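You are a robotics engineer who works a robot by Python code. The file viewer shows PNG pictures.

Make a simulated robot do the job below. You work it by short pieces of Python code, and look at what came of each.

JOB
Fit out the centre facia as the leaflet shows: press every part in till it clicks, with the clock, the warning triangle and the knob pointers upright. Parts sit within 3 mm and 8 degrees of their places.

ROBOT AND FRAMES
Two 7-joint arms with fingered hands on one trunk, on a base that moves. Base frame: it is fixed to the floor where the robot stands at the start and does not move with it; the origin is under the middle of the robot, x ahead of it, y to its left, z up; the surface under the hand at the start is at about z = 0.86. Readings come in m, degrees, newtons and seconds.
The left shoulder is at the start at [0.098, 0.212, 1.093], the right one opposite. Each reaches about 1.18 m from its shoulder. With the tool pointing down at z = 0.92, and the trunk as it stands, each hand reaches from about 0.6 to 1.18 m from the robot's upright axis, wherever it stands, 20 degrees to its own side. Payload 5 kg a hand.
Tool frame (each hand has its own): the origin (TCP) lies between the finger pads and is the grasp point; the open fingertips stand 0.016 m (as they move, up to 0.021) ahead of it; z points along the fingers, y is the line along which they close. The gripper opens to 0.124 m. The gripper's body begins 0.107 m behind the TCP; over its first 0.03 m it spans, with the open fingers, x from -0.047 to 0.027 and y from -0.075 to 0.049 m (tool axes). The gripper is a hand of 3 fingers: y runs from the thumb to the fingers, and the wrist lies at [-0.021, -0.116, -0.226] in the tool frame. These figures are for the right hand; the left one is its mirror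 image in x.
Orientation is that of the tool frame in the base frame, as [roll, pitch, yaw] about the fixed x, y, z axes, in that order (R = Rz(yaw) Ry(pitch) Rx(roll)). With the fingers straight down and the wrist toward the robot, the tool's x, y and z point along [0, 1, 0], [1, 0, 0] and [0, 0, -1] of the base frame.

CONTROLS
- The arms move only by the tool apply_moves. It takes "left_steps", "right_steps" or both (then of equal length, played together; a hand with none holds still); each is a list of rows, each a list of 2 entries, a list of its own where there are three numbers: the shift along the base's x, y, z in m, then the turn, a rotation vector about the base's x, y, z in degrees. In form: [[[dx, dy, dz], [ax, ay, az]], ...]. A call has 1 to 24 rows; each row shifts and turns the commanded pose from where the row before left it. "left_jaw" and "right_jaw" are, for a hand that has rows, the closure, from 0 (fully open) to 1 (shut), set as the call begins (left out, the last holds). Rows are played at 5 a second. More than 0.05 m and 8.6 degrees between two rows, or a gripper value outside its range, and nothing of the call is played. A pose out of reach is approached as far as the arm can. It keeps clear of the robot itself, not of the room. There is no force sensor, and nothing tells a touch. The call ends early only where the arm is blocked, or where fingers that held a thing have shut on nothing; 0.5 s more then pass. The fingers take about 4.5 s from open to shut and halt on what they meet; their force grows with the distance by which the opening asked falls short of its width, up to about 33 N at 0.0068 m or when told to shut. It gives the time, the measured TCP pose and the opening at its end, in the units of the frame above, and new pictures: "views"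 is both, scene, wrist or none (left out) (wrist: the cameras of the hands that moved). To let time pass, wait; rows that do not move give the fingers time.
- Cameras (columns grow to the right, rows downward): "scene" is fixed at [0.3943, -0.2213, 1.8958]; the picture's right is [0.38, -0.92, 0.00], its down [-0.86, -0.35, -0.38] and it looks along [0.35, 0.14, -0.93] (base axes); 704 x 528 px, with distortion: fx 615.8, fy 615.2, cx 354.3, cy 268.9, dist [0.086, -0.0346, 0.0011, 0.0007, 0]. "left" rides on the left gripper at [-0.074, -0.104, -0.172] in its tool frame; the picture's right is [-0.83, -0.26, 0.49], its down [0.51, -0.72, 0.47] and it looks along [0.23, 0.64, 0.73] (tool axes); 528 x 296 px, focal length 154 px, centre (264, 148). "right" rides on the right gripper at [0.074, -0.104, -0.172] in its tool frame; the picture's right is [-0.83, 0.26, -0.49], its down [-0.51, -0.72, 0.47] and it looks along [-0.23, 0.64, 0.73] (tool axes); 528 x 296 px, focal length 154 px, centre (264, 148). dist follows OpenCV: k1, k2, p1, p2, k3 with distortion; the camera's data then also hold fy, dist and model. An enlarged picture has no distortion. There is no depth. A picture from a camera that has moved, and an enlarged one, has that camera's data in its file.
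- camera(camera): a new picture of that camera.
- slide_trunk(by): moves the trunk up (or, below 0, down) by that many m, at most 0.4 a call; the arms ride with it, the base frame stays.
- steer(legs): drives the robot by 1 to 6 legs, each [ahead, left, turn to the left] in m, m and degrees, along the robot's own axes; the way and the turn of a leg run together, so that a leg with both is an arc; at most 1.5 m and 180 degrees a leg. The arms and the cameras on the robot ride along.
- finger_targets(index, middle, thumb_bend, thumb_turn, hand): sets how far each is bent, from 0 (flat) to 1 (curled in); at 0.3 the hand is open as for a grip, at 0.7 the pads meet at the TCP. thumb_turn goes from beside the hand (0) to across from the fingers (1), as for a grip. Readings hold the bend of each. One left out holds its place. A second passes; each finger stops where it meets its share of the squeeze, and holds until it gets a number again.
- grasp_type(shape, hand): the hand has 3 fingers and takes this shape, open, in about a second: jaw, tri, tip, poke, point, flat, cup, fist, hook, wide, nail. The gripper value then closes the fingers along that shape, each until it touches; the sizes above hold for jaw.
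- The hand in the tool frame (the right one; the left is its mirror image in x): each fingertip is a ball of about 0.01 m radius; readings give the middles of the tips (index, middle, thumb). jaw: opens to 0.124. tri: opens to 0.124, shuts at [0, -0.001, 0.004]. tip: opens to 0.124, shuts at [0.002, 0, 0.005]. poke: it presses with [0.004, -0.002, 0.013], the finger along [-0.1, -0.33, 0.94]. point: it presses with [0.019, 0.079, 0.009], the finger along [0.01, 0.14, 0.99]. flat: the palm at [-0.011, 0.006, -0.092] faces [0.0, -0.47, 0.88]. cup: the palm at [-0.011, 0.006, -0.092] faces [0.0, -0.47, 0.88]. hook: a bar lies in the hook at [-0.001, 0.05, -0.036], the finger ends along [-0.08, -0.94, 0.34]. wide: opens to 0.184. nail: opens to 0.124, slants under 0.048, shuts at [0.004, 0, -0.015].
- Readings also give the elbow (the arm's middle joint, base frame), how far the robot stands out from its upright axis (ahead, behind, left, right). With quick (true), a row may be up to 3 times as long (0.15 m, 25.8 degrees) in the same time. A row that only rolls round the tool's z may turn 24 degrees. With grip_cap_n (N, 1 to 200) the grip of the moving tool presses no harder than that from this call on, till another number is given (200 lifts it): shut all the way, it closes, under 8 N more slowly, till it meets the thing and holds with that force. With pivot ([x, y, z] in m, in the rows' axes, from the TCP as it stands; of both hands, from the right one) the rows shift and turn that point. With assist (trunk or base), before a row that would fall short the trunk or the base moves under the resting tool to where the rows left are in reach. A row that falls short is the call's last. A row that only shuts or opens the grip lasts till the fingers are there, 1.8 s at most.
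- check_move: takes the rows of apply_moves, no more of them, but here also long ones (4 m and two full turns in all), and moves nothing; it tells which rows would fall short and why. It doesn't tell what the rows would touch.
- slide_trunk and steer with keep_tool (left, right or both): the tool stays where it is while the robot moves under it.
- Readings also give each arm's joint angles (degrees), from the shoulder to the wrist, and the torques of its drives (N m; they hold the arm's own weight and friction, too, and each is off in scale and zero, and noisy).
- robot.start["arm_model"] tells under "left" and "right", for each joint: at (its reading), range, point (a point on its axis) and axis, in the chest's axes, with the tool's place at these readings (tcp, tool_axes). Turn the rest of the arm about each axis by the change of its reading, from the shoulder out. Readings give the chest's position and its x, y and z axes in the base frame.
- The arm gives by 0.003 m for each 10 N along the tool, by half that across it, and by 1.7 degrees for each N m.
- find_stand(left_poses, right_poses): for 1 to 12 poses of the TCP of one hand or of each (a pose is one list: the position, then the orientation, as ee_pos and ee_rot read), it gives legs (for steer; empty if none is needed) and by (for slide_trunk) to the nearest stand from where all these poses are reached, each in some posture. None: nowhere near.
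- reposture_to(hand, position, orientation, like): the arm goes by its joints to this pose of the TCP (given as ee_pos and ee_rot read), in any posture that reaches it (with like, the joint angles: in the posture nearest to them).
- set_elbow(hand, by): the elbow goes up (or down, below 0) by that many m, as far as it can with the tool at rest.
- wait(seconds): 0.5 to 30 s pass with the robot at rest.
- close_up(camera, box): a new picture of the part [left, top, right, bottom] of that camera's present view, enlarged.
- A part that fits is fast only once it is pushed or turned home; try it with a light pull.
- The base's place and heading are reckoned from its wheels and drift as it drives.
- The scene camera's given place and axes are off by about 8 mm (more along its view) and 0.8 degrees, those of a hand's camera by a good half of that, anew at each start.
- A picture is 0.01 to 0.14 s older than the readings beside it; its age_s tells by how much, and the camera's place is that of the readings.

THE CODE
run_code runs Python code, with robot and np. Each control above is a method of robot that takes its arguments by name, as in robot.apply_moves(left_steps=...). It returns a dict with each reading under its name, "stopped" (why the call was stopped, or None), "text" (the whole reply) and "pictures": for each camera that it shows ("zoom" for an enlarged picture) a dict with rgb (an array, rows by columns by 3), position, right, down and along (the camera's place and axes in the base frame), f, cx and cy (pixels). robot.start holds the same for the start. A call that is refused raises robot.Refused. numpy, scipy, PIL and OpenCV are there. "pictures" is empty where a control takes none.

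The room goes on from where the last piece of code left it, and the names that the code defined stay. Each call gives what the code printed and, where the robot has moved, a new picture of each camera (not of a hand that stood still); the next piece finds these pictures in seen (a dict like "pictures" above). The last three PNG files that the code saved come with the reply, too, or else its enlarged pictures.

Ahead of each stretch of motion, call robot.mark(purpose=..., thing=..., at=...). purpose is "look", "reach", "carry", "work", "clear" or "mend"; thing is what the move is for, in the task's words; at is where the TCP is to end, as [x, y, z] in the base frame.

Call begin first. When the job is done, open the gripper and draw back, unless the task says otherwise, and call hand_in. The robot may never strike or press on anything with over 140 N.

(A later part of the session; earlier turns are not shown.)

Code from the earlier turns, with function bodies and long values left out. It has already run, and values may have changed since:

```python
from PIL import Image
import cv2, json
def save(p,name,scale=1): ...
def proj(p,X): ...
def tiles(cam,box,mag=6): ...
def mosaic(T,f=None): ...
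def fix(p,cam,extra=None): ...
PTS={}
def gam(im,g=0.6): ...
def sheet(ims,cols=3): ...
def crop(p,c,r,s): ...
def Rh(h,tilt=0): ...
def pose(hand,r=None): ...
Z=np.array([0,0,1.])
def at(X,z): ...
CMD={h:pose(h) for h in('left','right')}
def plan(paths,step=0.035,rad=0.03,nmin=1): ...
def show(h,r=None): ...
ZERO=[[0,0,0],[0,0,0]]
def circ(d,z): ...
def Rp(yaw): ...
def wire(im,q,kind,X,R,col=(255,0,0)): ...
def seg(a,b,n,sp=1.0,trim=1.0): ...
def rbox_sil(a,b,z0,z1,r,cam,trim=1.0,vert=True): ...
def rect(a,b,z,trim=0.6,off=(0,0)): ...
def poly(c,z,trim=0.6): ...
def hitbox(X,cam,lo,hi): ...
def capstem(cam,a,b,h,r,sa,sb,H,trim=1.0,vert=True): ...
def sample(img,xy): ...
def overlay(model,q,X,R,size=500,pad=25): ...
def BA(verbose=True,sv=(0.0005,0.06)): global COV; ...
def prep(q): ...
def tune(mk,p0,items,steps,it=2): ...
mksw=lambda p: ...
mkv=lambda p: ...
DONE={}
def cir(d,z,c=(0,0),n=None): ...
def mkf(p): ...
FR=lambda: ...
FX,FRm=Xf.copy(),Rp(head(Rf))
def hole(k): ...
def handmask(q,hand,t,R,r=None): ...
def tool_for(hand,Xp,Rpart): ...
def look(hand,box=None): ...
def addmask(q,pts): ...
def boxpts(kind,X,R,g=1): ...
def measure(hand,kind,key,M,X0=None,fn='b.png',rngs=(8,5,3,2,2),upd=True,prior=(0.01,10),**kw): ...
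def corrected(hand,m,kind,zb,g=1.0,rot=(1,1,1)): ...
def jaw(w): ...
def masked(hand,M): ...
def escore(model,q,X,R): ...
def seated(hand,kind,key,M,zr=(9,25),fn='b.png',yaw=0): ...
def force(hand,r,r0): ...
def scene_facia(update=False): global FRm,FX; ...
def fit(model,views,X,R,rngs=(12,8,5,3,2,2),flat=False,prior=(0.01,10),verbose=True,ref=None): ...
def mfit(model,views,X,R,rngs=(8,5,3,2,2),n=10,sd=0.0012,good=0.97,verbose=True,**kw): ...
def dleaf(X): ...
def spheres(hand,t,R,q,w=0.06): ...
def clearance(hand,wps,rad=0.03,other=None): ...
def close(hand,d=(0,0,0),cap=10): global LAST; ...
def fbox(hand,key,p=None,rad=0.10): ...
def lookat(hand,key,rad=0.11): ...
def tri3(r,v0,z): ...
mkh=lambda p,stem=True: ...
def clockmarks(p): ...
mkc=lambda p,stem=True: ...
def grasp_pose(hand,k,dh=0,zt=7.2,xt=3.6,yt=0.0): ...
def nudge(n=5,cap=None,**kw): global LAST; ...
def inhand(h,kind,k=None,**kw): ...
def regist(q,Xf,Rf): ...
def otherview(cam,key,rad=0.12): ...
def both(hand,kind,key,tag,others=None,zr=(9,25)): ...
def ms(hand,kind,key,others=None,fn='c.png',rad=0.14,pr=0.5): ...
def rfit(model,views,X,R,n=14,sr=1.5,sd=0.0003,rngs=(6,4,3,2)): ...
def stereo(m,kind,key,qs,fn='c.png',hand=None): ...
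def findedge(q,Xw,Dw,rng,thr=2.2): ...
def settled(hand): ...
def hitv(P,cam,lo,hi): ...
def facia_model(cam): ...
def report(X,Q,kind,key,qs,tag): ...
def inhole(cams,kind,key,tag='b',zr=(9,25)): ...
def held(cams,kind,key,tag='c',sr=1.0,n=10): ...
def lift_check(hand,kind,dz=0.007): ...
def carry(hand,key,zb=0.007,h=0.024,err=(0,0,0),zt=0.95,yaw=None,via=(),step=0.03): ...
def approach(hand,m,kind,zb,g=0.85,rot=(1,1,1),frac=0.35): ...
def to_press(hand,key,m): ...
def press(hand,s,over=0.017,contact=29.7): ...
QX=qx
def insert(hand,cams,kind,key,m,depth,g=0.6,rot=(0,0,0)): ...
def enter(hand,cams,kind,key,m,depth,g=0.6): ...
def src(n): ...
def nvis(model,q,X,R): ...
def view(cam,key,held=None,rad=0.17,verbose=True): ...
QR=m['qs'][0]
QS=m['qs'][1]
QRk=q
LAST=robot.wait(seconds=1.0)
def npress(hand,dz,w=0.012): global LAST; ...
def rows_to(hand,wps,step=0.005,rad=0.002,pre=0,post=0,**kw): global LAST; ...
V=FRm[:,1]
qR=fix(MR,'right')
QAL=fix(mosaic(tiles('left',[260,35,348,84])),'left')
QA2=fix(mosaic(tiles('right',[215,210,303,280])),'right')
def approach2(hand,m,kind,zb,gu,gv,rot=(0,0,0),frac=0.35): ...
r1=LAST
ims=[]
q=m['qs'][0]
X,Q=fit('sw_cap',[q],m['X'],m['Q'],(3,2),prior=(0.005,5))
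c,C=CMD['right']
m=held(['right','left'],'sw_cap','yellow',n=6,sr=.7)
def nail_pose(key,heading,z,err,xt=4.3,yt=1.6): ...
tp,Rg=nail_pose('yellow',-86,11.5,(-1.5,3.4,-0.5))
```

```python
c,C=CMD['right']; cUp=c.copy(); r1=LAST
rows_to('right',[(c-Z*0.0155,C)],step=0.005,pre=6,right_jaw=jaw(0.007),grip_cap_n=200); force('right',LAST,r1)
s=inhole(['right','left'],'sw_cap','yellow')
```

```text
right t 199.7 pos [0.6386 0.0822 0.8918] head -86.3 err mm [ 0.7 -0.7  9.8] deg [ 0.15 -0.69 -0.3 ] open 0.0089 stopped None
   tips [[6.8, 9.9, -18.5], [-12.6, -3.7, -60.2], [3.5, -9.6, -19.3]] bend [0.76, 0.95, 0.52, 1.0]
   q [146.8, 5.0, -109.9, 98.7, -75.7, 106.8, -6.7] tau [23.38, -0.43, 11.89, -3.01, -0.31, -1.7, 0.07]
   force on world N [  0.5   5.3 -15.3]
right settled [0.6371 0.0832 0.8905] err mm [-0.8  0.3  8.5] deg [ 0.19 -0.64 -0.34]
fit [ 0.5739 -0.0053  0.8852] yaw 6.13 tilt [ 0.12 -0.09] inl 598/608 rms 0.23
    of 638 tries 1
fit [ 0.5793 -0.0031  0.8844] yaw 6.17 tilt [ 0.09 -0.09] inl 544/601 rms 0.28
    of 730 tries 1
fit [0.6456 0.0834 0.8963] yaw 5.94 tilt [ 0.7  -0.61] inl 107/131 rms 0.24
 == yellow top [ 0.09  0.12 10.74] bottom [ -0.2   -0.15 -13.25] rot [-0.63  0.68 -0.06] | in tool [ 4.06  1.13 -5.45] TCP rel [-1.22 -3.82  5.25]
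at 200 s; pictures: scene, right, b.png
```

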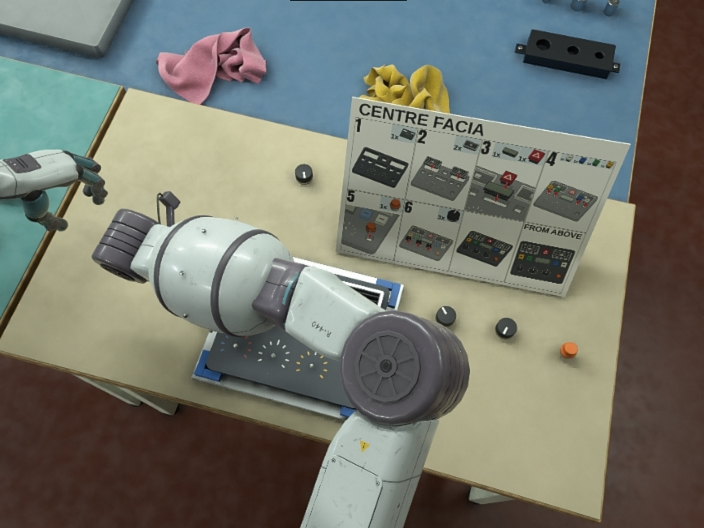

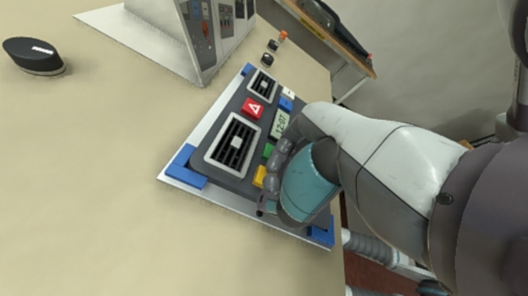

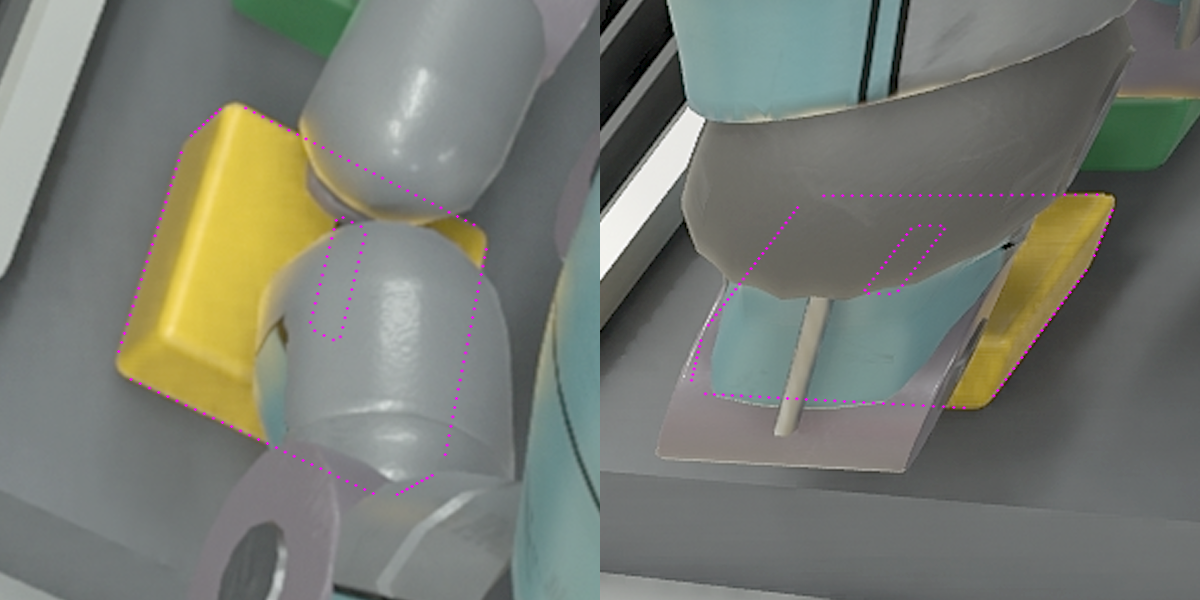

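```python
DONE['yellow']='sw'
def rows_to(hand,wps,step=0.005,rad=0.002,pre=0,post=0,**kw):
    global LAST
    rows=plan({hand:wps},step,rad,1)[hand+'_steps']
    LAST=robot.apply_moves(**{hand+'_steps':[ZERO]*pre+rows+[ZERO]*post},**kw); CMD[hand]=(np.array(wps[-1][0]),wps[-1][1]); show(hand)
    if LAST['stopped'] and 'now the measured' in LAST['stopped']: CMD[hand]=pose(hand)
    return LAST
c,C=CMD['right']
rows_to('right',[(cUp-Z*0.0005,C)],step=0.01); rF=LAST
rows_to('right',[(cUp-Z*0.0062,C)],pre=4,right_jaw=jaw(0.024)); force('right',LAST,rF)
s=inhole(['right','left'],'sw_cap','yellow')
```

```text
right t 200.7 pos [0.6373 0.0838 0.8954] head -86.1 err mm [-0.6  0.9 -1.6] deg [ 0.21 -0.19 -0.1 ] open 0.0067 stopped None
   tips [[6.3, 13.9, -13.4], [-12.4, -3.9, -58.6], [3.3, -14.2, -17.0]] bend [0.74, 0.94, 0.5, 1.0]
   q [147.2, 5.2, -109.4, 98.7, -75.1, 107.3, -7.1] tau [30.16, 4.84, 16.03, -4.1, -0.49, 1.35, 0.45]
right t 202.6 pos [0.6381 0.0836 0.8918] head -86.1 err mm [0.2 0.7 0.5] deg [ 0.11 -0.19 -0.1 ] open 0.0234 stopped None
   tips [[5.3, 21.8, -14.5], [-12.5, -3.8, -57.1], [3.2, -22.2, -15.8]] bend [0.72, 0.93, 0.5, 1.0]
   q [146.8, 5.0, -109.6, 98.5, -75.5, 107.2, -7.1] tau [29.09, 2.52, 14.62, -3.42, -0.43, 0.96, 0.42]
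   force on world N [-0.2  0.7 -2.9]
right settled [0.6382 0.0847 0.8911] err mm [ 0.3  1.8 -0.2] deg [ 0.22 -0.23 -0.08]
fit [ 0.5748 -0.0049  0.8844] yaw 6.22 tilt [ 0.06 -0.16] inl 599/608 rms 0.23
    of 630 tries 1
fit [ 0.5779 -0.0025  0.885 ] yaw 6.11 tilt [ 0.21 -0.08] inl 494/531 rms 0.28
    of 723 tries 11
fit [0.6456 0.0834 0.8962] yaw 5.87 tilt [ 0.8  -0.56] inl 143/156 rms 0.26
 == yellow top [ 0.04  0.13 10.68] bottom [ -0.23  -0.18 -13.32] rot [-0.73  0.64 -0.13] | in tool [ 3.54  2.05 -4.09] TCP rel [-2.16 -3.31  6.58]
at 203 s; pictures: scene, right, b.png
```

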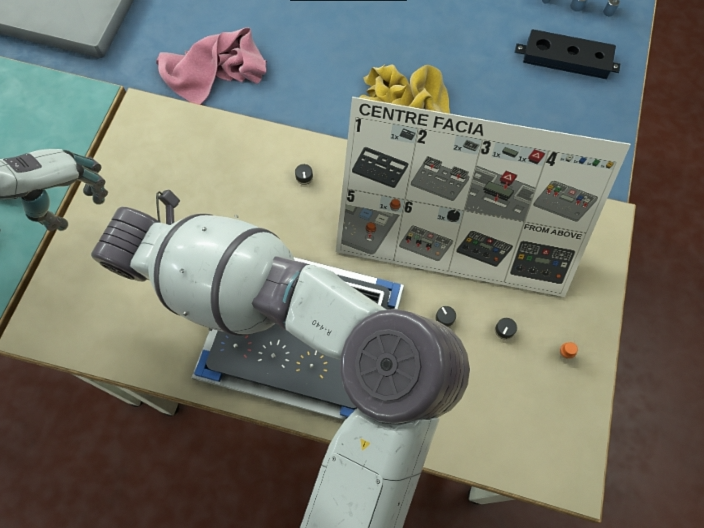

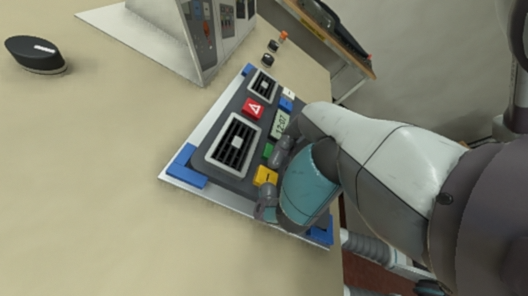

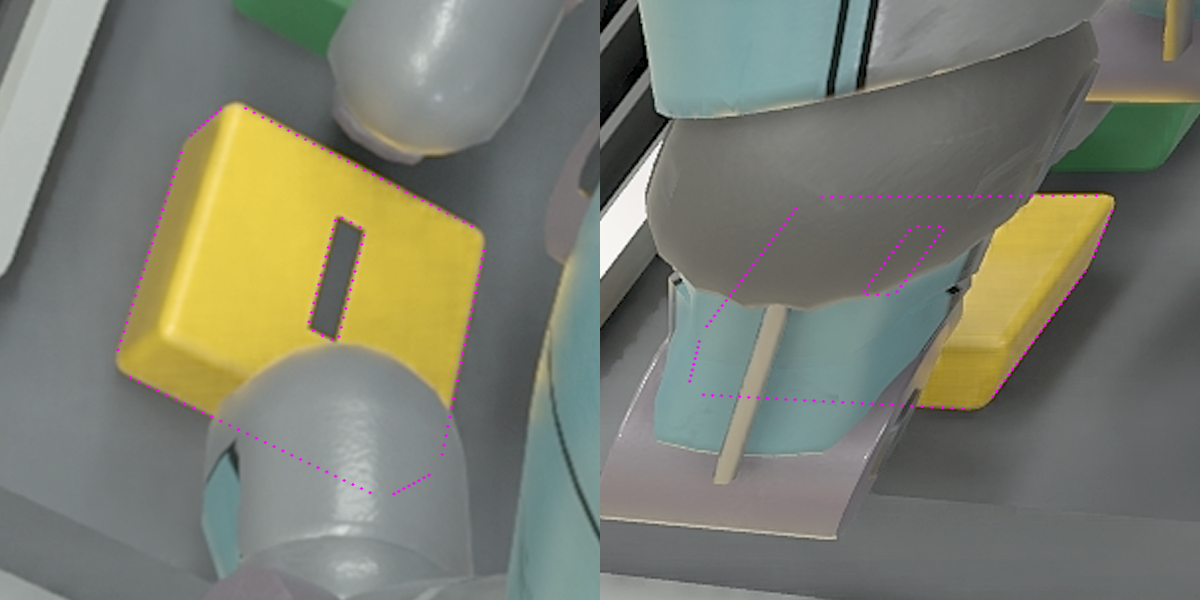

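```python
nudge(right=(0,0,1.0),right_jaw=1.0,cap=8,n=4); force('right',LAST,rF)
c,C=CMD['right']
if 0.016<LAST['right_opening']<0.0225:
    rows_to('right',[(c+Z*0.004,C)],step=0.003); force('right',LAST,rF)
s=inhole(['right','left'],'sw_cap','yellow')
```

```text
right t 203.9 pos [0.6379 0.0837 0.8913] head -86.2 err mm [0.  0.8 1. ] deg [ 0.01 -0.1  -0.2 ] open 0.0197 stopped None
   tips [[4.9, 20.2, -13.4], [-12.0, -3.5, -65.5], [3.6, -21.2, -16.1]] bend [0.72, 0.97, 0.5, 1.0]
   q [146.8, 5.0, -109.6, 98.5, -75.5, 107.2, -7.0] tau [28.96, 2.04, 14.74, -3.63, -0.41, 0.71, 0.37]
   force on world N [-0.2  1.6 -3.3]
right t 204.5 pos [0.6378 0.0837 0.8918] head -86.2 err mm [-0.1  0.8 -2.5] deg [ 0.1   0.01 -0.2 ] open 0.0181 stopped None
   tips [[4.8, 18.7, -13.8], [-11.7, -3.6, -69.8], [3.6, -21.2, -16.1]] bend [0.72, 1.0, 0.5, 1.0]
   q [147.2, 4.9, -110.1, 98.6, -75.1, 106.7, -7.2] tau [31.36, 4.57, 16.47, -4.7, -0.56, 1.63, 0.43]
   force on world N [0.  0.  2.1]
right settled [0.6379 0.0847 0.8912] err mm [ 0.   1.8 -3.1] deg [ 0.22 -0.13 -0.09]
fit [ 0.5748 -0.0049  0.8844] yaw 6.24 tilt [ 0.09 -0.18] inl 612/622 rms 0.23
    of 639 tries 1
fit [ 0.578  -0.0025  0.885 ] yaw 6.12 tilt [ 0.2  -0.07] inl 518/553 rms 0.28
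    of 715 tries 1
fit [0.6456 0.0833 0.8962] yaw 5.88 tilt [ 0.68 -1.02] inl 142/148 rms 0.30
 == yellow top [ 0.12  0.11 10.65] bottom [ -0.34  -0.13 -13.34] rot [-0.58  1.09 -0.12] | in tool [ 3.82  2.13 -4.01] TCP rel [-2.17 -3.6   6.63]
at 205 s; pictures: scene, right, b.png
```

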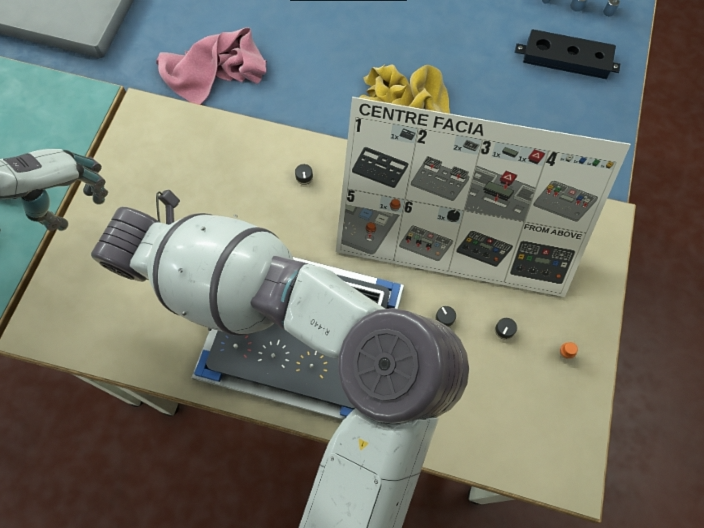

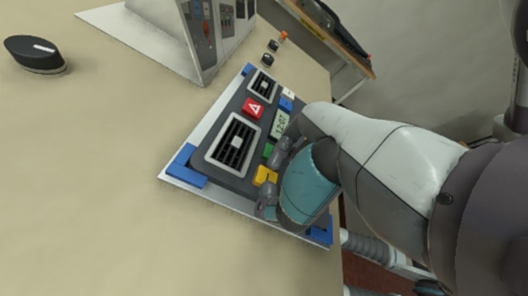

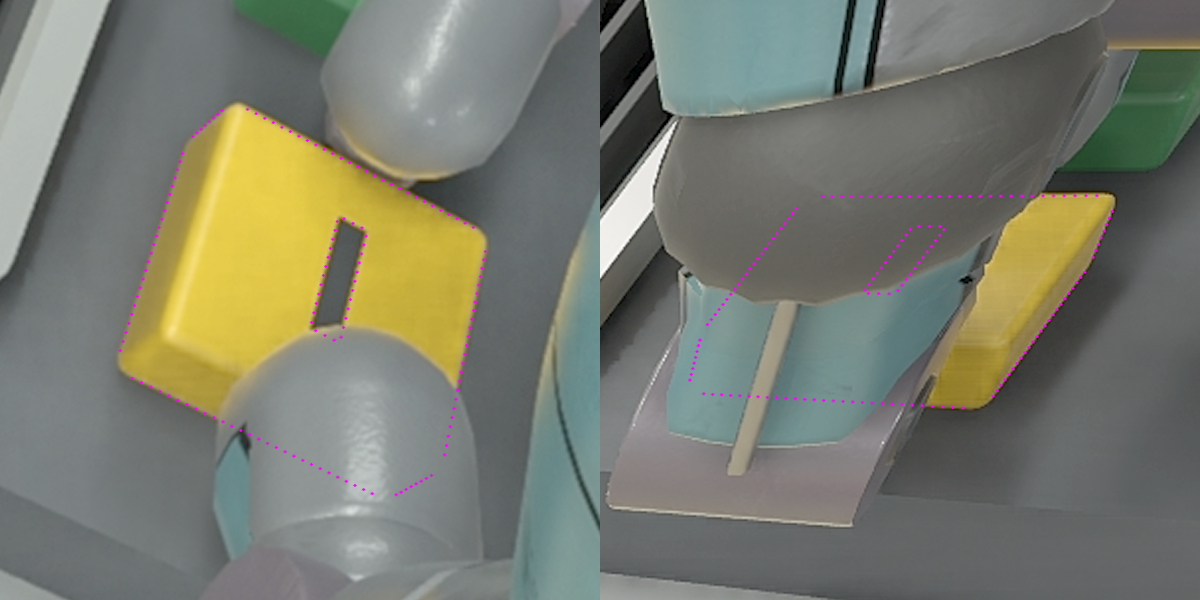

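```python
c,C=CMD['right']; tp,Rg=nail_pose('blue',4,12.5,(0,-0.3,-0.3),yt=2.2)
W=[(at(c,0.92),C),(at(tp,0.92),Rg),(tp,Rg)]
cl=clearance('right',W,0.015); rows=plan({'right':W},0.035,0.015,1); t_=robot.check_move(**rows)['text']; assert 'every row' in t_ and min(cl)>0.03
robot.mark(purpose='reach',thing='blue switch',at=tp.tolist())
rows_to('right',W,step=0.035,rad=0.015,pre=2,right_jaw=jaw(0.028)); rF=LAST
s=inhole(['right'],'sw_cap','blue')
```

```text
clearance leaflet (np.float64(0.092), 1, 599) other arm (np.float64(0.076), (17, 9), 20) end q [ 146.   48. -108.  129. -119.   72.  -96.] e 0.0000
right t 209.8 pos [ 0.6614 -0.0912  0.8967] head 4.0 err mm [-0.7  2.8 -1.6] deg [-0.  0.  0.] open 0.0294 stopped None
   tips [[3.9, 23.9, -15.1], [-12.4, -4.1, -57.4], [3.3, -26.1, -15.8]] bend [0.71, 0.93, 0.5, 1.0]
   q [149.5, 46.6, -112.6, 129.2, -118.6, 69.5, -94.0] tau [25.63, -9.9, 16.85, -2.6, -1.34, 0.03, 0.43]
right settled [ 0.6615 -0.0914  0.897 ] err mm [-0.6  2.6 -1.3] deg [ 0.03  0.24 -0.09]
fit [ 0.578  -0.0024  0.8857] yaw 6.02 tilt [0.08 0.02] inl 793/882 rms 0.35
    of 940 tries 24
fit [ 0.6643 -0.09    0.8952] yaw 6.29 tilt [-0.68 -0.26] inl 105/113 rms 0.28
 == blue top [0.42 0.6  9.67] bottom [  0.34   0.89 -14.32] rot [0.7  0.19 0.3 ] | in tool [2.98 2.83 1.71] TCP rel [ 3.29 -2.33 11.39]
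at 210 s; pictures: scene, right, b.png
```

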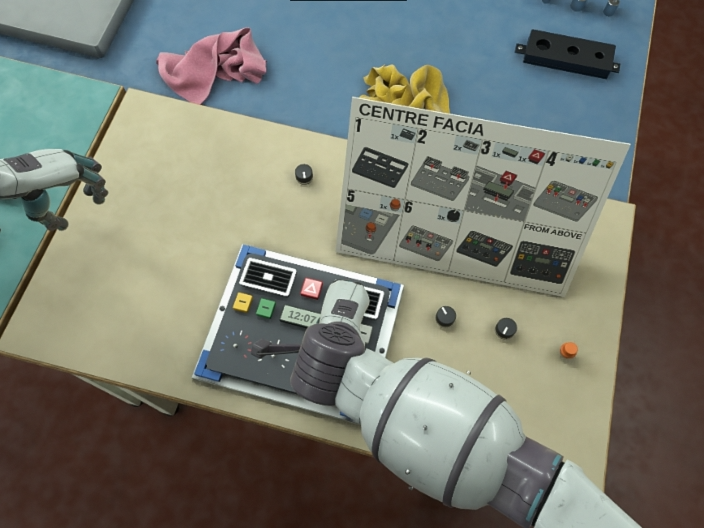

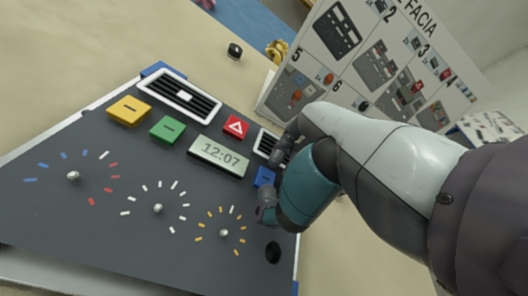

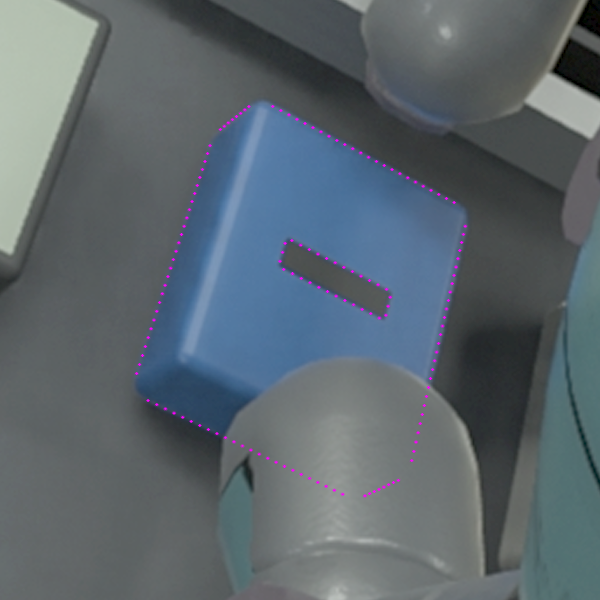

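```python
def nail_check(key,s,cams):
    c,C=CMD['right']; robot.mark(purpose='work',thing=key+' switch',at=(hole(key)+Z*0.008).tolist())
    rows_to('right',[(c+FRm@np.array([0.5*(4.3-s['tcp'][0]),0.6*(-2.9-s['tcp'][1]),5.6-s['tcp'][2]])/1e3,C)],step=0.004); force('right',LAST,rF)
    nudge(right=(0,0,1.2),right_jaw=1.0,cap=8,n=5); force('right',LAST,rF)
    c,C=CMD['right']
    if 0.020<LAST['right_opening']<0.0265:
        rows_to('right',[(c+Z*0.0045,C)],step=0.003); force('right',LAST,rF)
    return inhole(cams,'sw_cap',key)
s=nail_check('blue',s,['right'])
```

```text
right t 210.6 pos [ 0.6616 -0.0947  0.893 ] head 3.8 err mm [-0.2 -0.2  0.5] deg [ 0.11 -0.09 -0.2 ] open 0.0289 stopped None
   tips [[3.9, 23.9, -15.1], [-12.4, -4.1, -57.4], [3.3, -26.1, -15.8]] bend [0.71, 0.93, 0.5, 1.0]
   q [149.0, 46.8, -112.8, 129.4, -119.2, 69.4, -93.7] tau [24.96, -10.18, 16.42, -2.74, -1.26, 0.03, 0.44]
   force on world N [ 0.4  0.2 -1.3]
right t 212.1 pos [ 0.6624 -0.0942  0.8908] head 3.9 err mm [ 0.6  0.3 -0.5] deg [ 0.21 -0.19 -0.1 ] open 0.0238 stopped None
   tips [[5.1, 21.2, -14.3], [-12.2, -4.7, -67.4], [3.8, -22.5, -16.6]] bend [0.72, 0.98, 0.5, 1.0]
   q [148.9, 46.8, -112.8, 129.4, -119.6, 69.4, -93.6] tau [23.37, -10.57, 15.13, -1.59, -0.59, 0.04, 0.44]
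   force on world N [-1.5  0.3 -3.5]
right t 213.0 pos [ 0.6618 -0.0943  0.8927] head 4.1 err mm [ 0.   0.2 -3.1] deg [0.09 0.21 0.1 ] open 0.0222 stopped None
   tips [[5.1, 21.2, -14.3], [-12.3, -1.9, -71.2], [2.6, -23.7, -16.0]] bend [0.72, 1.0, 0.5, 1.0]
   q [149.1, 46.9, -112.6, 129.3, -119.1, 69.5, -94.0] tau [26.65, -10.22, 17.9, -3.45, -1.5, -0.02, 0.35]
   force on world N [0.4 0.1 1.6]
right settled [ 0.664  -0.0938  0.8933] err mm [ 2.2  0.7 -2.6] deg [ 0.18  0.06 -0.02]
fit [ 0.5799 -0.0028  0.8856] yaw 5.97 tilt [-0.08  0.22] inl 776/868 rms 0.35
    of 927 tries 24
fit [ 0.664  -0.0898  0.8957] yaw 5.79 tilt [ 0.21 -0.27] inl 106/113 rms 0.27
 == blue top [ 0.28  0.33 10.12] bottom [  0.15   0.26 -13.88] rot [-0.18  0.29 -0.21] | in tool [ 5.1   1.99 -2.86] TCP rel [ 5.29 -1.84  7.22]
at 213 s; pictures: scene, right, b.png
```

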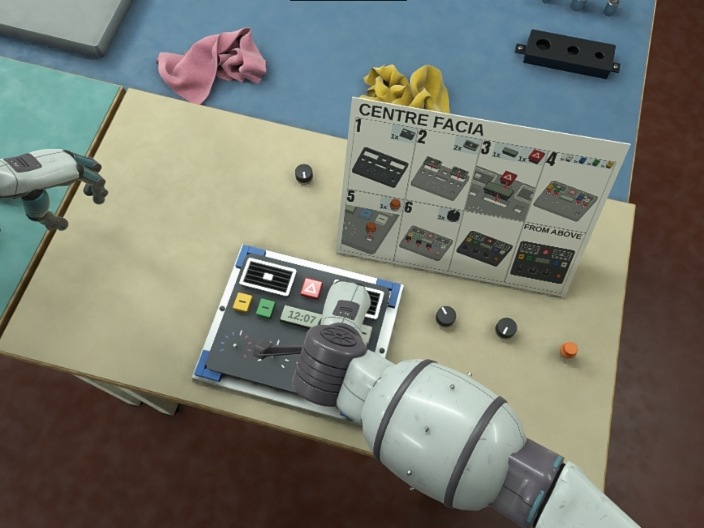

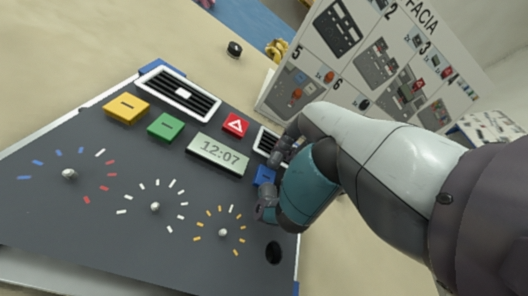

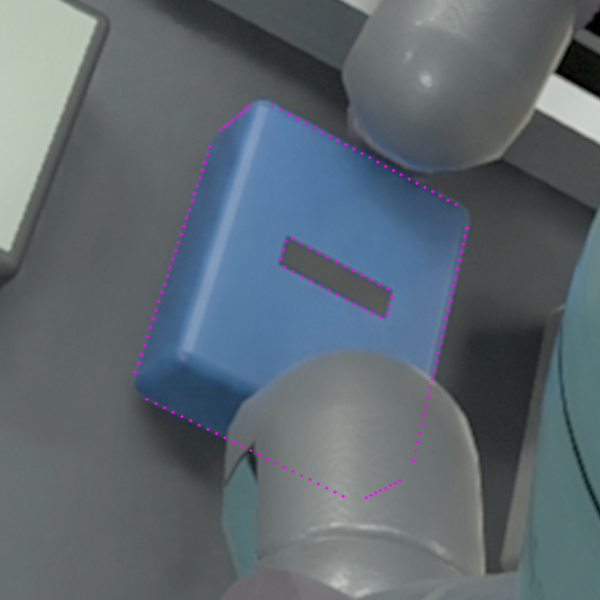

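```python
c,C=CMD['right']; tp,Rg=nail_pose('white',4,12.0,(0.2,0.2,-0.3),yt=2.6)
W=[(at(c,0.906),C),(at(tp,0.906),Rg),(tp,Rg)]
robot.mark(purpose='reach',thing='white switch',at=tp.tolist())
rows_to('right',W,step=0.016,rad=0.006,pre=2,right_jaw=jaw(0.028)); rF=LAST
s=inhole(['right'],'sw_cap','white')
if abs(s['tcp'][1]+2.8)<2.2 and abs(s['tcp'][0]-4.3)<3 and not LAST['stopped']:
    s=nail_check('white',s,['right'])
```

```text
right t 215.5 pos [ 0.6657 -0.1365  0.8965] head 3.9 err mm [ 0.2 -0.8 -1.3] deg [ 0.01 -0.1  -0.1 ] open 0.0287 stopped None
   tips [[5.3, 24.0, -13.6], [-11.9, -4.2, -56.6], [3.4, -25.3, -15.5]] bend [0.71, 0.93, 0.5, 1.0]
   q [150.2, 52.3, -113.8, 129.7, -118.6, 67.7, -98.9] tau [23.52, -12.86, 16.8, -2.63, -1.33, -0.03, 0.43]
right settled [ 0.6662 -0.136   0.897 ] err mm [ 0.7 -0.4 -0.9] deg [0.02 0.16 0.02]
fit [ 0.5788 -0.0033  0.8853] yaw 6.05 tilt [0.04 0.15] inl 708/765 rms 0.33
    of 841 tries 2
fit [ 0.6684 -0.1316  0.8957] yaw 6.03 tilt [-0.23 -0.13] inl 116/116 rms 0.14
 == white top [ 0.24  0.32 10.18] bottom [  0.19   0.42 -13.82] rot [0.24 0.1  0.03] | in tool [5.14 3.2  1.25] TCP rel [ 5.26 -3.05 11.42]
right t 216.6 pos [ 0.6647 -0.1345  0.8922] head 3.9 err mm [-0.9  0.7  0.2] deg [ 0.01 -0.1  -0.1 ] open 0.0286 stopped None
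   tips [[3.9, 24.1, -14.8], [-11.9, -4.2, -56.6], [3.4, -25.3, -15.5]] bend [0.71, 0.93, 0.5, 1.0]
   q [149.7, 52.1, -113.8, 129.7, -119.2, 67.7, -98.5] tau [23.33, -12.07, 16.25, -2.06, -1.04, -0.11, 0.47]
   force on world N [-1.1  0.  -0.2]
right t 218.0 pos [ 0.6659 -0.1338  0.8906] head 4.0 err mm [ 0.3  1.4 -0.2] deg [ 0.11 -0.19 -0.  ] open 0.0237 stopped None
   tips [[4.8, 21.1, -14.9], [-12.7, -5.1, -66.7], [2.6, -22.5, -16.6]] bend [0.72, 0.98, 0.5, 1.0]
   q [149.5, 52.1, -113.9, 129.7, -119.6, 67.6, -98.4] tau [22.58, -11.82, 15.05, -2.44, -0.57, 0.14, 0.34]
   force on world N [-1.9 -0.9 -2. ]
right t 218.9 pos [ 0.6657 -0.1353  0.8925] head 3.9 err mm [ 0.1 -0.1 -2.8] deg [ 0.1   0.01 -0.1 ] open 0.023 stopped None
   tips [[4.5, 22.0, -14.2], [-11.9, -3.7, -70.6], [2.6, -22.5, -16.6]] bend [0.72, 1.0, 0.5, 1.0]
   q [149.7, 52.2, -113.7, 129.7, -119.0, 67.8, -98.7] tau [25.29, -12.27, 18.24, -2.84, -1.45, 0.05, 0.45]
   force on world N [-1.  -0.8  3.5]
right settled [ 0.665  -0.1354  0.8936] err mm [-0.6 -0.2 -1.7] deg [ 0.19  0.19 -0.01]
fit [ 0.5778 -0.0041  0.8861] yaw 5.89 tilt [0.04 0.07] inl 692/748 rms 0.34
    of 839 tries 1
fit [ 0.6683 -0.1315  0.8958] yaw 5.81 tilt [ 0.17 -0.08] inl 110/110 rms 0.18
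 == white top [ 0.19  0.23 10.31] bottom [  0.15   0.16 -13.69] rot [-0.16  0.09 -0.19] | in tool [ 3.43  2.89 -2.95] TCP rel [ 3.51 -2.78  7.36]
at 219 s; pictures: scene, right, b.png
```

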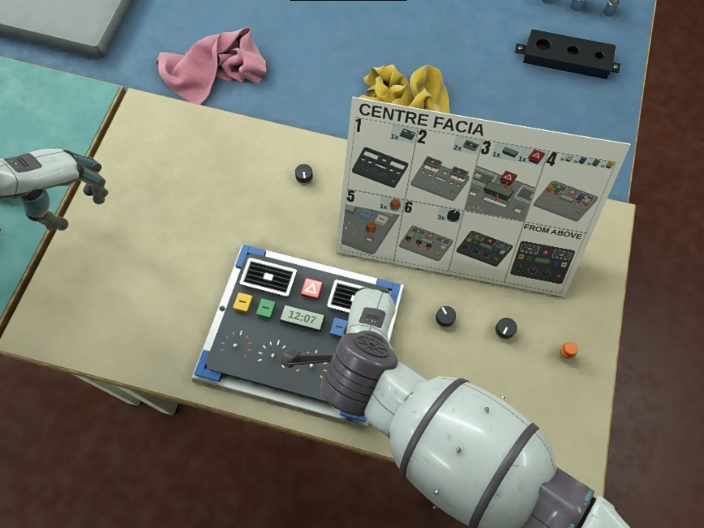

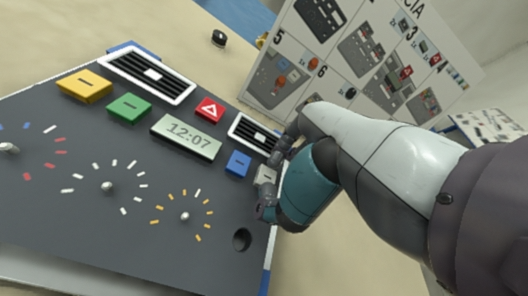

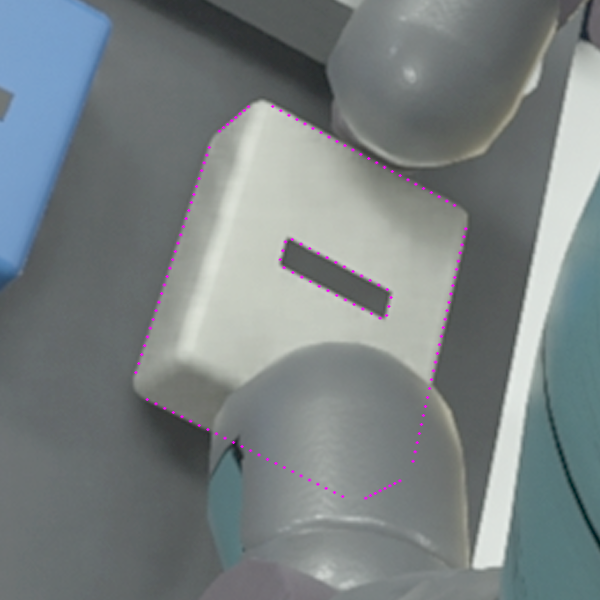

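```python
QW=s['qs'][0]
def zc(q,X,rm,size=450):
    u=proj(q,X)[0]; r_=q['f']*rm/((X-q['position'])@q['along'])*1.2; return crop(q,u,r_,size/2/r_)
def dots(k,P,col=(255,0,255),im=None,g=0.6):
    im=gam(k['rgb'],g).copy() if im is None else im
    for a in proj(k,P): cv2.circle(im,tuple(np.round(a*16).astype(int).tolist()),14,col,-1,cv2.LINE_AA,4)
    return im
ims=[]
for key in('k1','k2','k3','lighter'):
    for q in(QW,QR,QS):
        H=hole(key); k=zc(q,H+Z*(0.005 if key!='lighter' else 0),0.011 if key!='lighter' else 0.015,380)
        E=cir(6,0,n=16)+cir(3,10,n=10) if key!='lighter' else cir(23.4,0,n=40)+cir(21,-1.2,n=40)
        ims.append(dots(k,H+np.array([e[0] for e in E])@FRm.T/1e3))
Image.fromarray(sheet(ims,3)).save('a.png')
MS=mosaic(tiles('scene',[425,295,590,370])); QK=fix(MS,'scene'); save(QK,'b.png',1.4)
ims=[gam(zc(q,np.array([0.77,-0.47,0.875]),0.03,500)['rgb']) for q in(QK,QX)]
Image.fromarray(sheet(ims,2)).save('c.png')
```

```text
at 219 s; pictures: a.png, b.png, c.png
```

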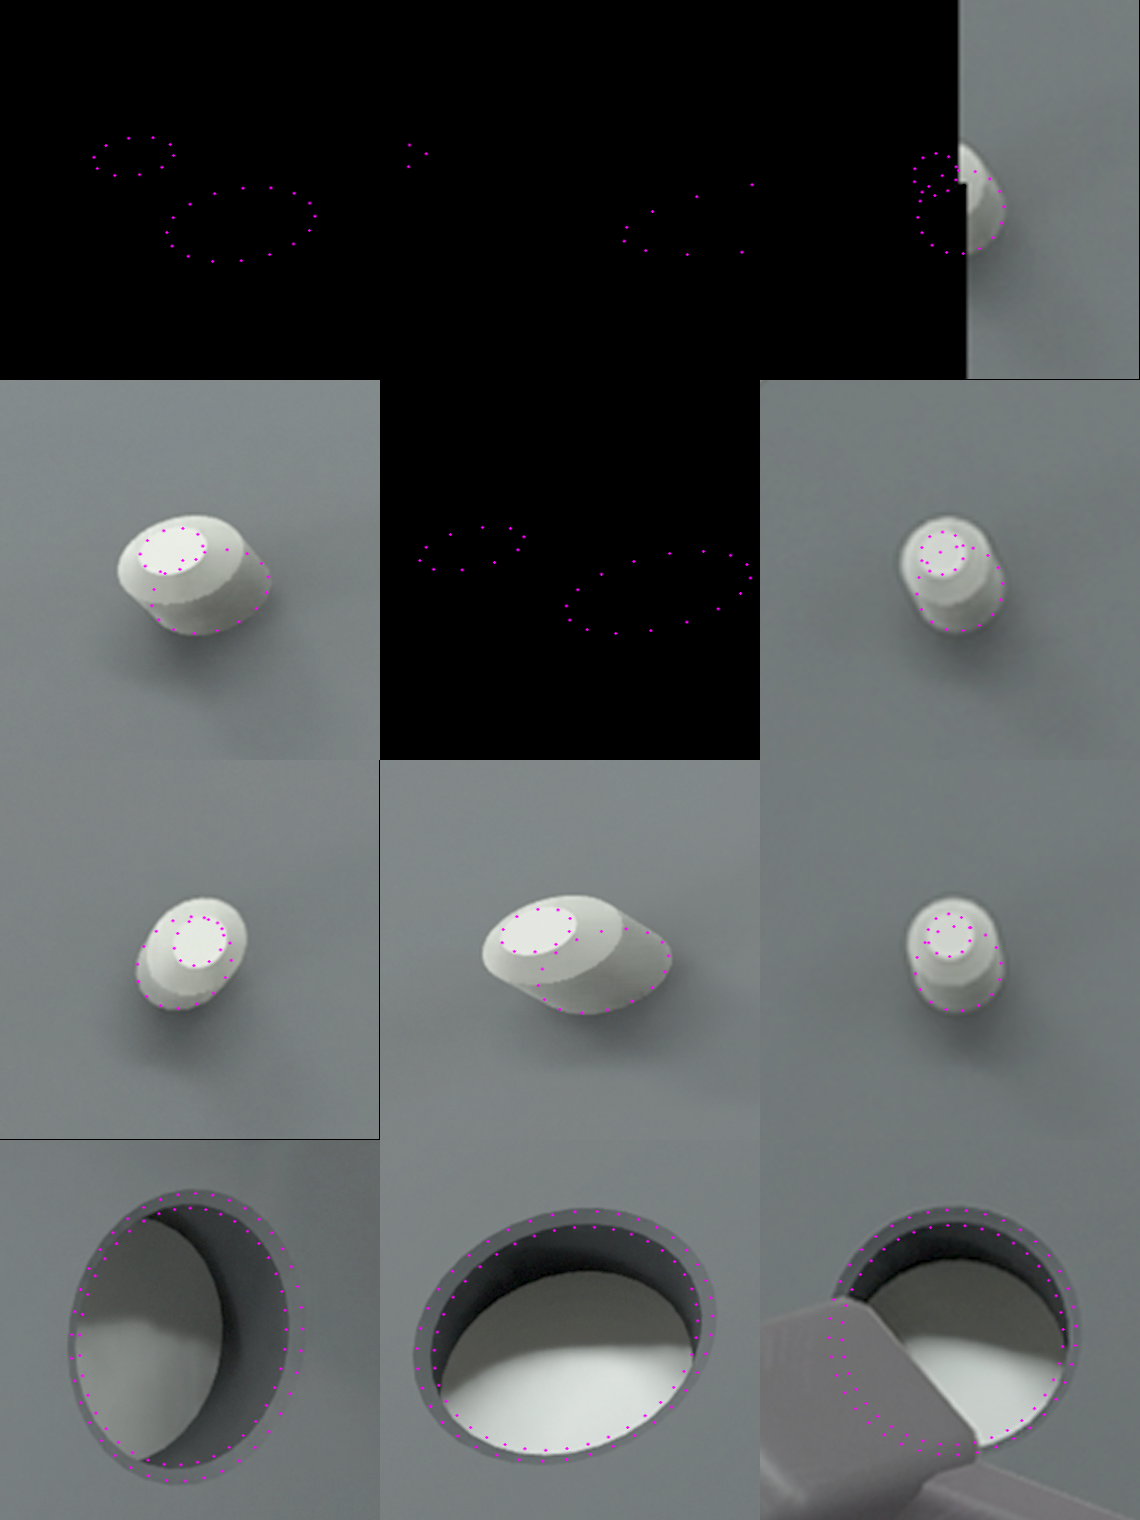

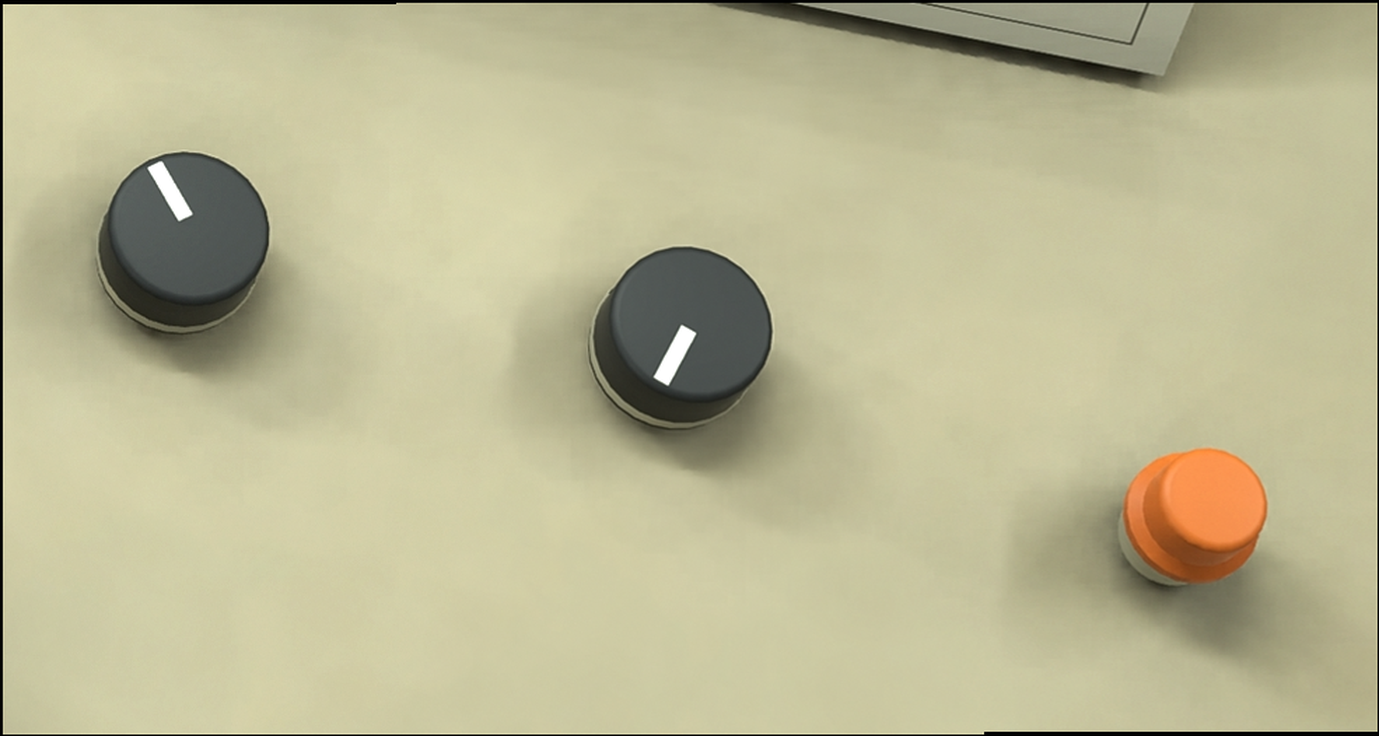

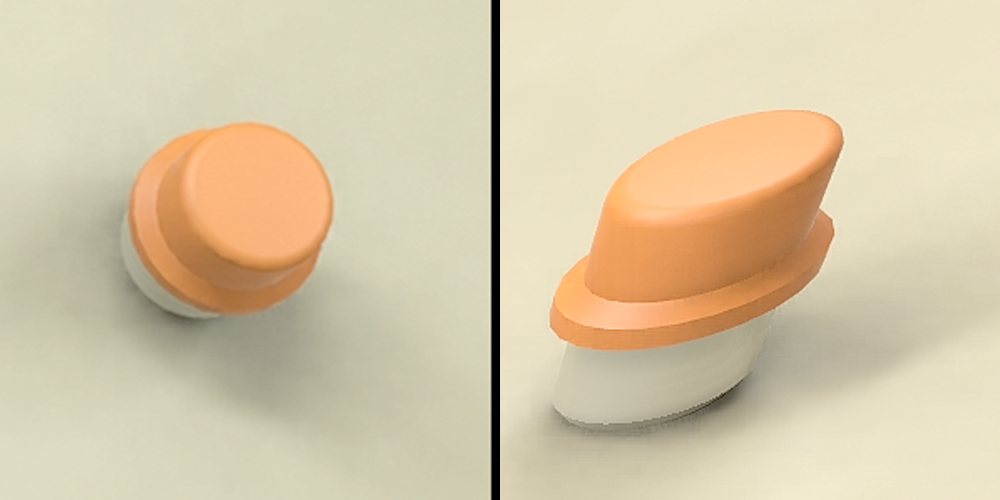

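```python
def rim(cam,R,z,r,side,sp=1.0,marg=0.12):
    # side=+1: upper rim, seen as outline on the far side; -1: lower rim, outline on the near side
    n=int(2*np.pi*R/sp); out=[]
    for a in np.linspace(0,2*np.pi,n,endpoint=False):
        er=np.array([np.cos(a),np.sin(a),0]); c=er*(R-r)+Z*(z-side*r); d=cam-c; dr=d@er; dh=np.hypot(d[0],d[1])
        if -side*dr/max(dh,1e-6)<marg: continue
        nn=np.array([d[2],-dr]); nn/=np.linalg.norm(nn)
        out.append((c+r*(nn[0]*er+nn[1]*Z),np.array([-er[1],er[0],0])))
    return out
def sides(cam,R0,z0,R1,z1):
    D=np.hypot(cam[0],cam[1]); out=[]
    if D<max(R0,R1)*1.5: return out
    a0=np.arctan2(cam[1],cam[0]); k=(R1-R0)/(z0-z1); b=np.arccos(np.clip((R0-k*(cam[2]-z0))/D,-1,1))
    for a in(a0-b,a0+b):
        er=np.array([np.cos(a),np.sin(a),0]); out+=seg(er*R0+Z*z0,er*R1+Z*z1,0,1.0,0.5)
    return out
def hitcyl(P,cam,R,z0,z1):
    t=(np.linspace(z0,z1,6)-P[2])/(cam[2]-P[2]); t=t[t>1e-4]; Q=P+np.outer(t,cam-P); return len(t)>0 and (np.hypot(Q[:,0],Q[:,1])<R).any()
# knob: Rtop, r, zring1, Rring1, zring2, Rring2, zbot, Rbot, mark w, l, off, z
def mkknob(p,bot=True):
    return lambda cam: rim(cam,p[0],0,p[1],1)+sides(cam,p[0],-p[1],p[3],p[2])+rim(cam,p[3],p[2],0,-1,marg=0.3)+rim(cam,p[5],p[4],0,-1,marg=0.45)+(rim(cam,p[7],p[6],0,-1,marg=0.6) if bot else [])+rect(p[8],p[9],p[11],0.5,(0,p[10]))
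pk=np.array([16.5,1.5,-15.5,16.5,-18.5,16.8,-20,16.5,3.5,13.2,7.3,0.2])
def knob0(mark,ptr): a=np.radians(ptr); return np.array([mark[0]-0.0073*np.cos(a),mark[1]-0.0073*np.sin(a),0.879]),Rp(ptr)
print({k:v for k,v in PTS.items() if 'kn' in k or 'li' in k})
K0={'A':knob0(PTS['knobA'],210.3),'B':knob0(PTS['knobB'],47.7),'C':knob0(PTS['knobC'],170.1)}
items=[(QK,'B'),(QK,'C'),(QRk,'B'),(QA2,'A'),(QAL,'A'),(QX,'B'),(QX,'C'),(qR,'A')]
ims=[]; KI=[]
for q,k in items:
    X,R=mfit(mkknob(pk),[q],*K0[k],(12,8,5,3,2),n=8,flat=True,prior=(0.003,3)); KI.append([q,X,R]); ims.append(overlay(mkknob(pk),q,X,R,400,15))
Image.fromarray(sheet(ims,4)).save('a.png')
```

```text
{'knobA': array([0.926 , 0.0892, 0.8796]), 'knobB': array([ 0.7624, -0.2474,  0.8796]), 'knobC': array([ 0.7663, -0.3561,  0.8796])}
fit [ 0.7574 -0.2537  0.8783] yaw 49.36 tilt [-0.  0.] inl 125/170 rms 0.37
fit [ 0.765  -0.3542  0.9045] yaw 170.37 tilt [-0. -0.] inl 208/211 rms 0.36
fit [ 0.7504 -0.251   0.883 ] yaw 44.56 tilt [-0. -0.] inl 142/209 rms 0.23
fit [0.9326 0.0936 0.8828] yaw -148.34 tilt [ 0. -0.] inl 161/198 rms 0.34
fit [0.9257 0.1005 0.8844] yaw -145.61 tilt [ 0. -0.] inl 152/213 rms 0.25
fit [ 0.7511 -0.2526  0.8843] yaw 45.31 tilt [ 0. -0.] inl 126/193 rms 0.26
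fit [ 0.7686 -0.3538  0.8844] yaw 171.15 tilt [-0. -0.] inl 140/213 rms 0.24
fit [0.9254 0.0945 0.8829] yaw -146.73 tilt [-0. -0.] inl 149/214 rms 0.19
at 219 s; pictures: a.png
```

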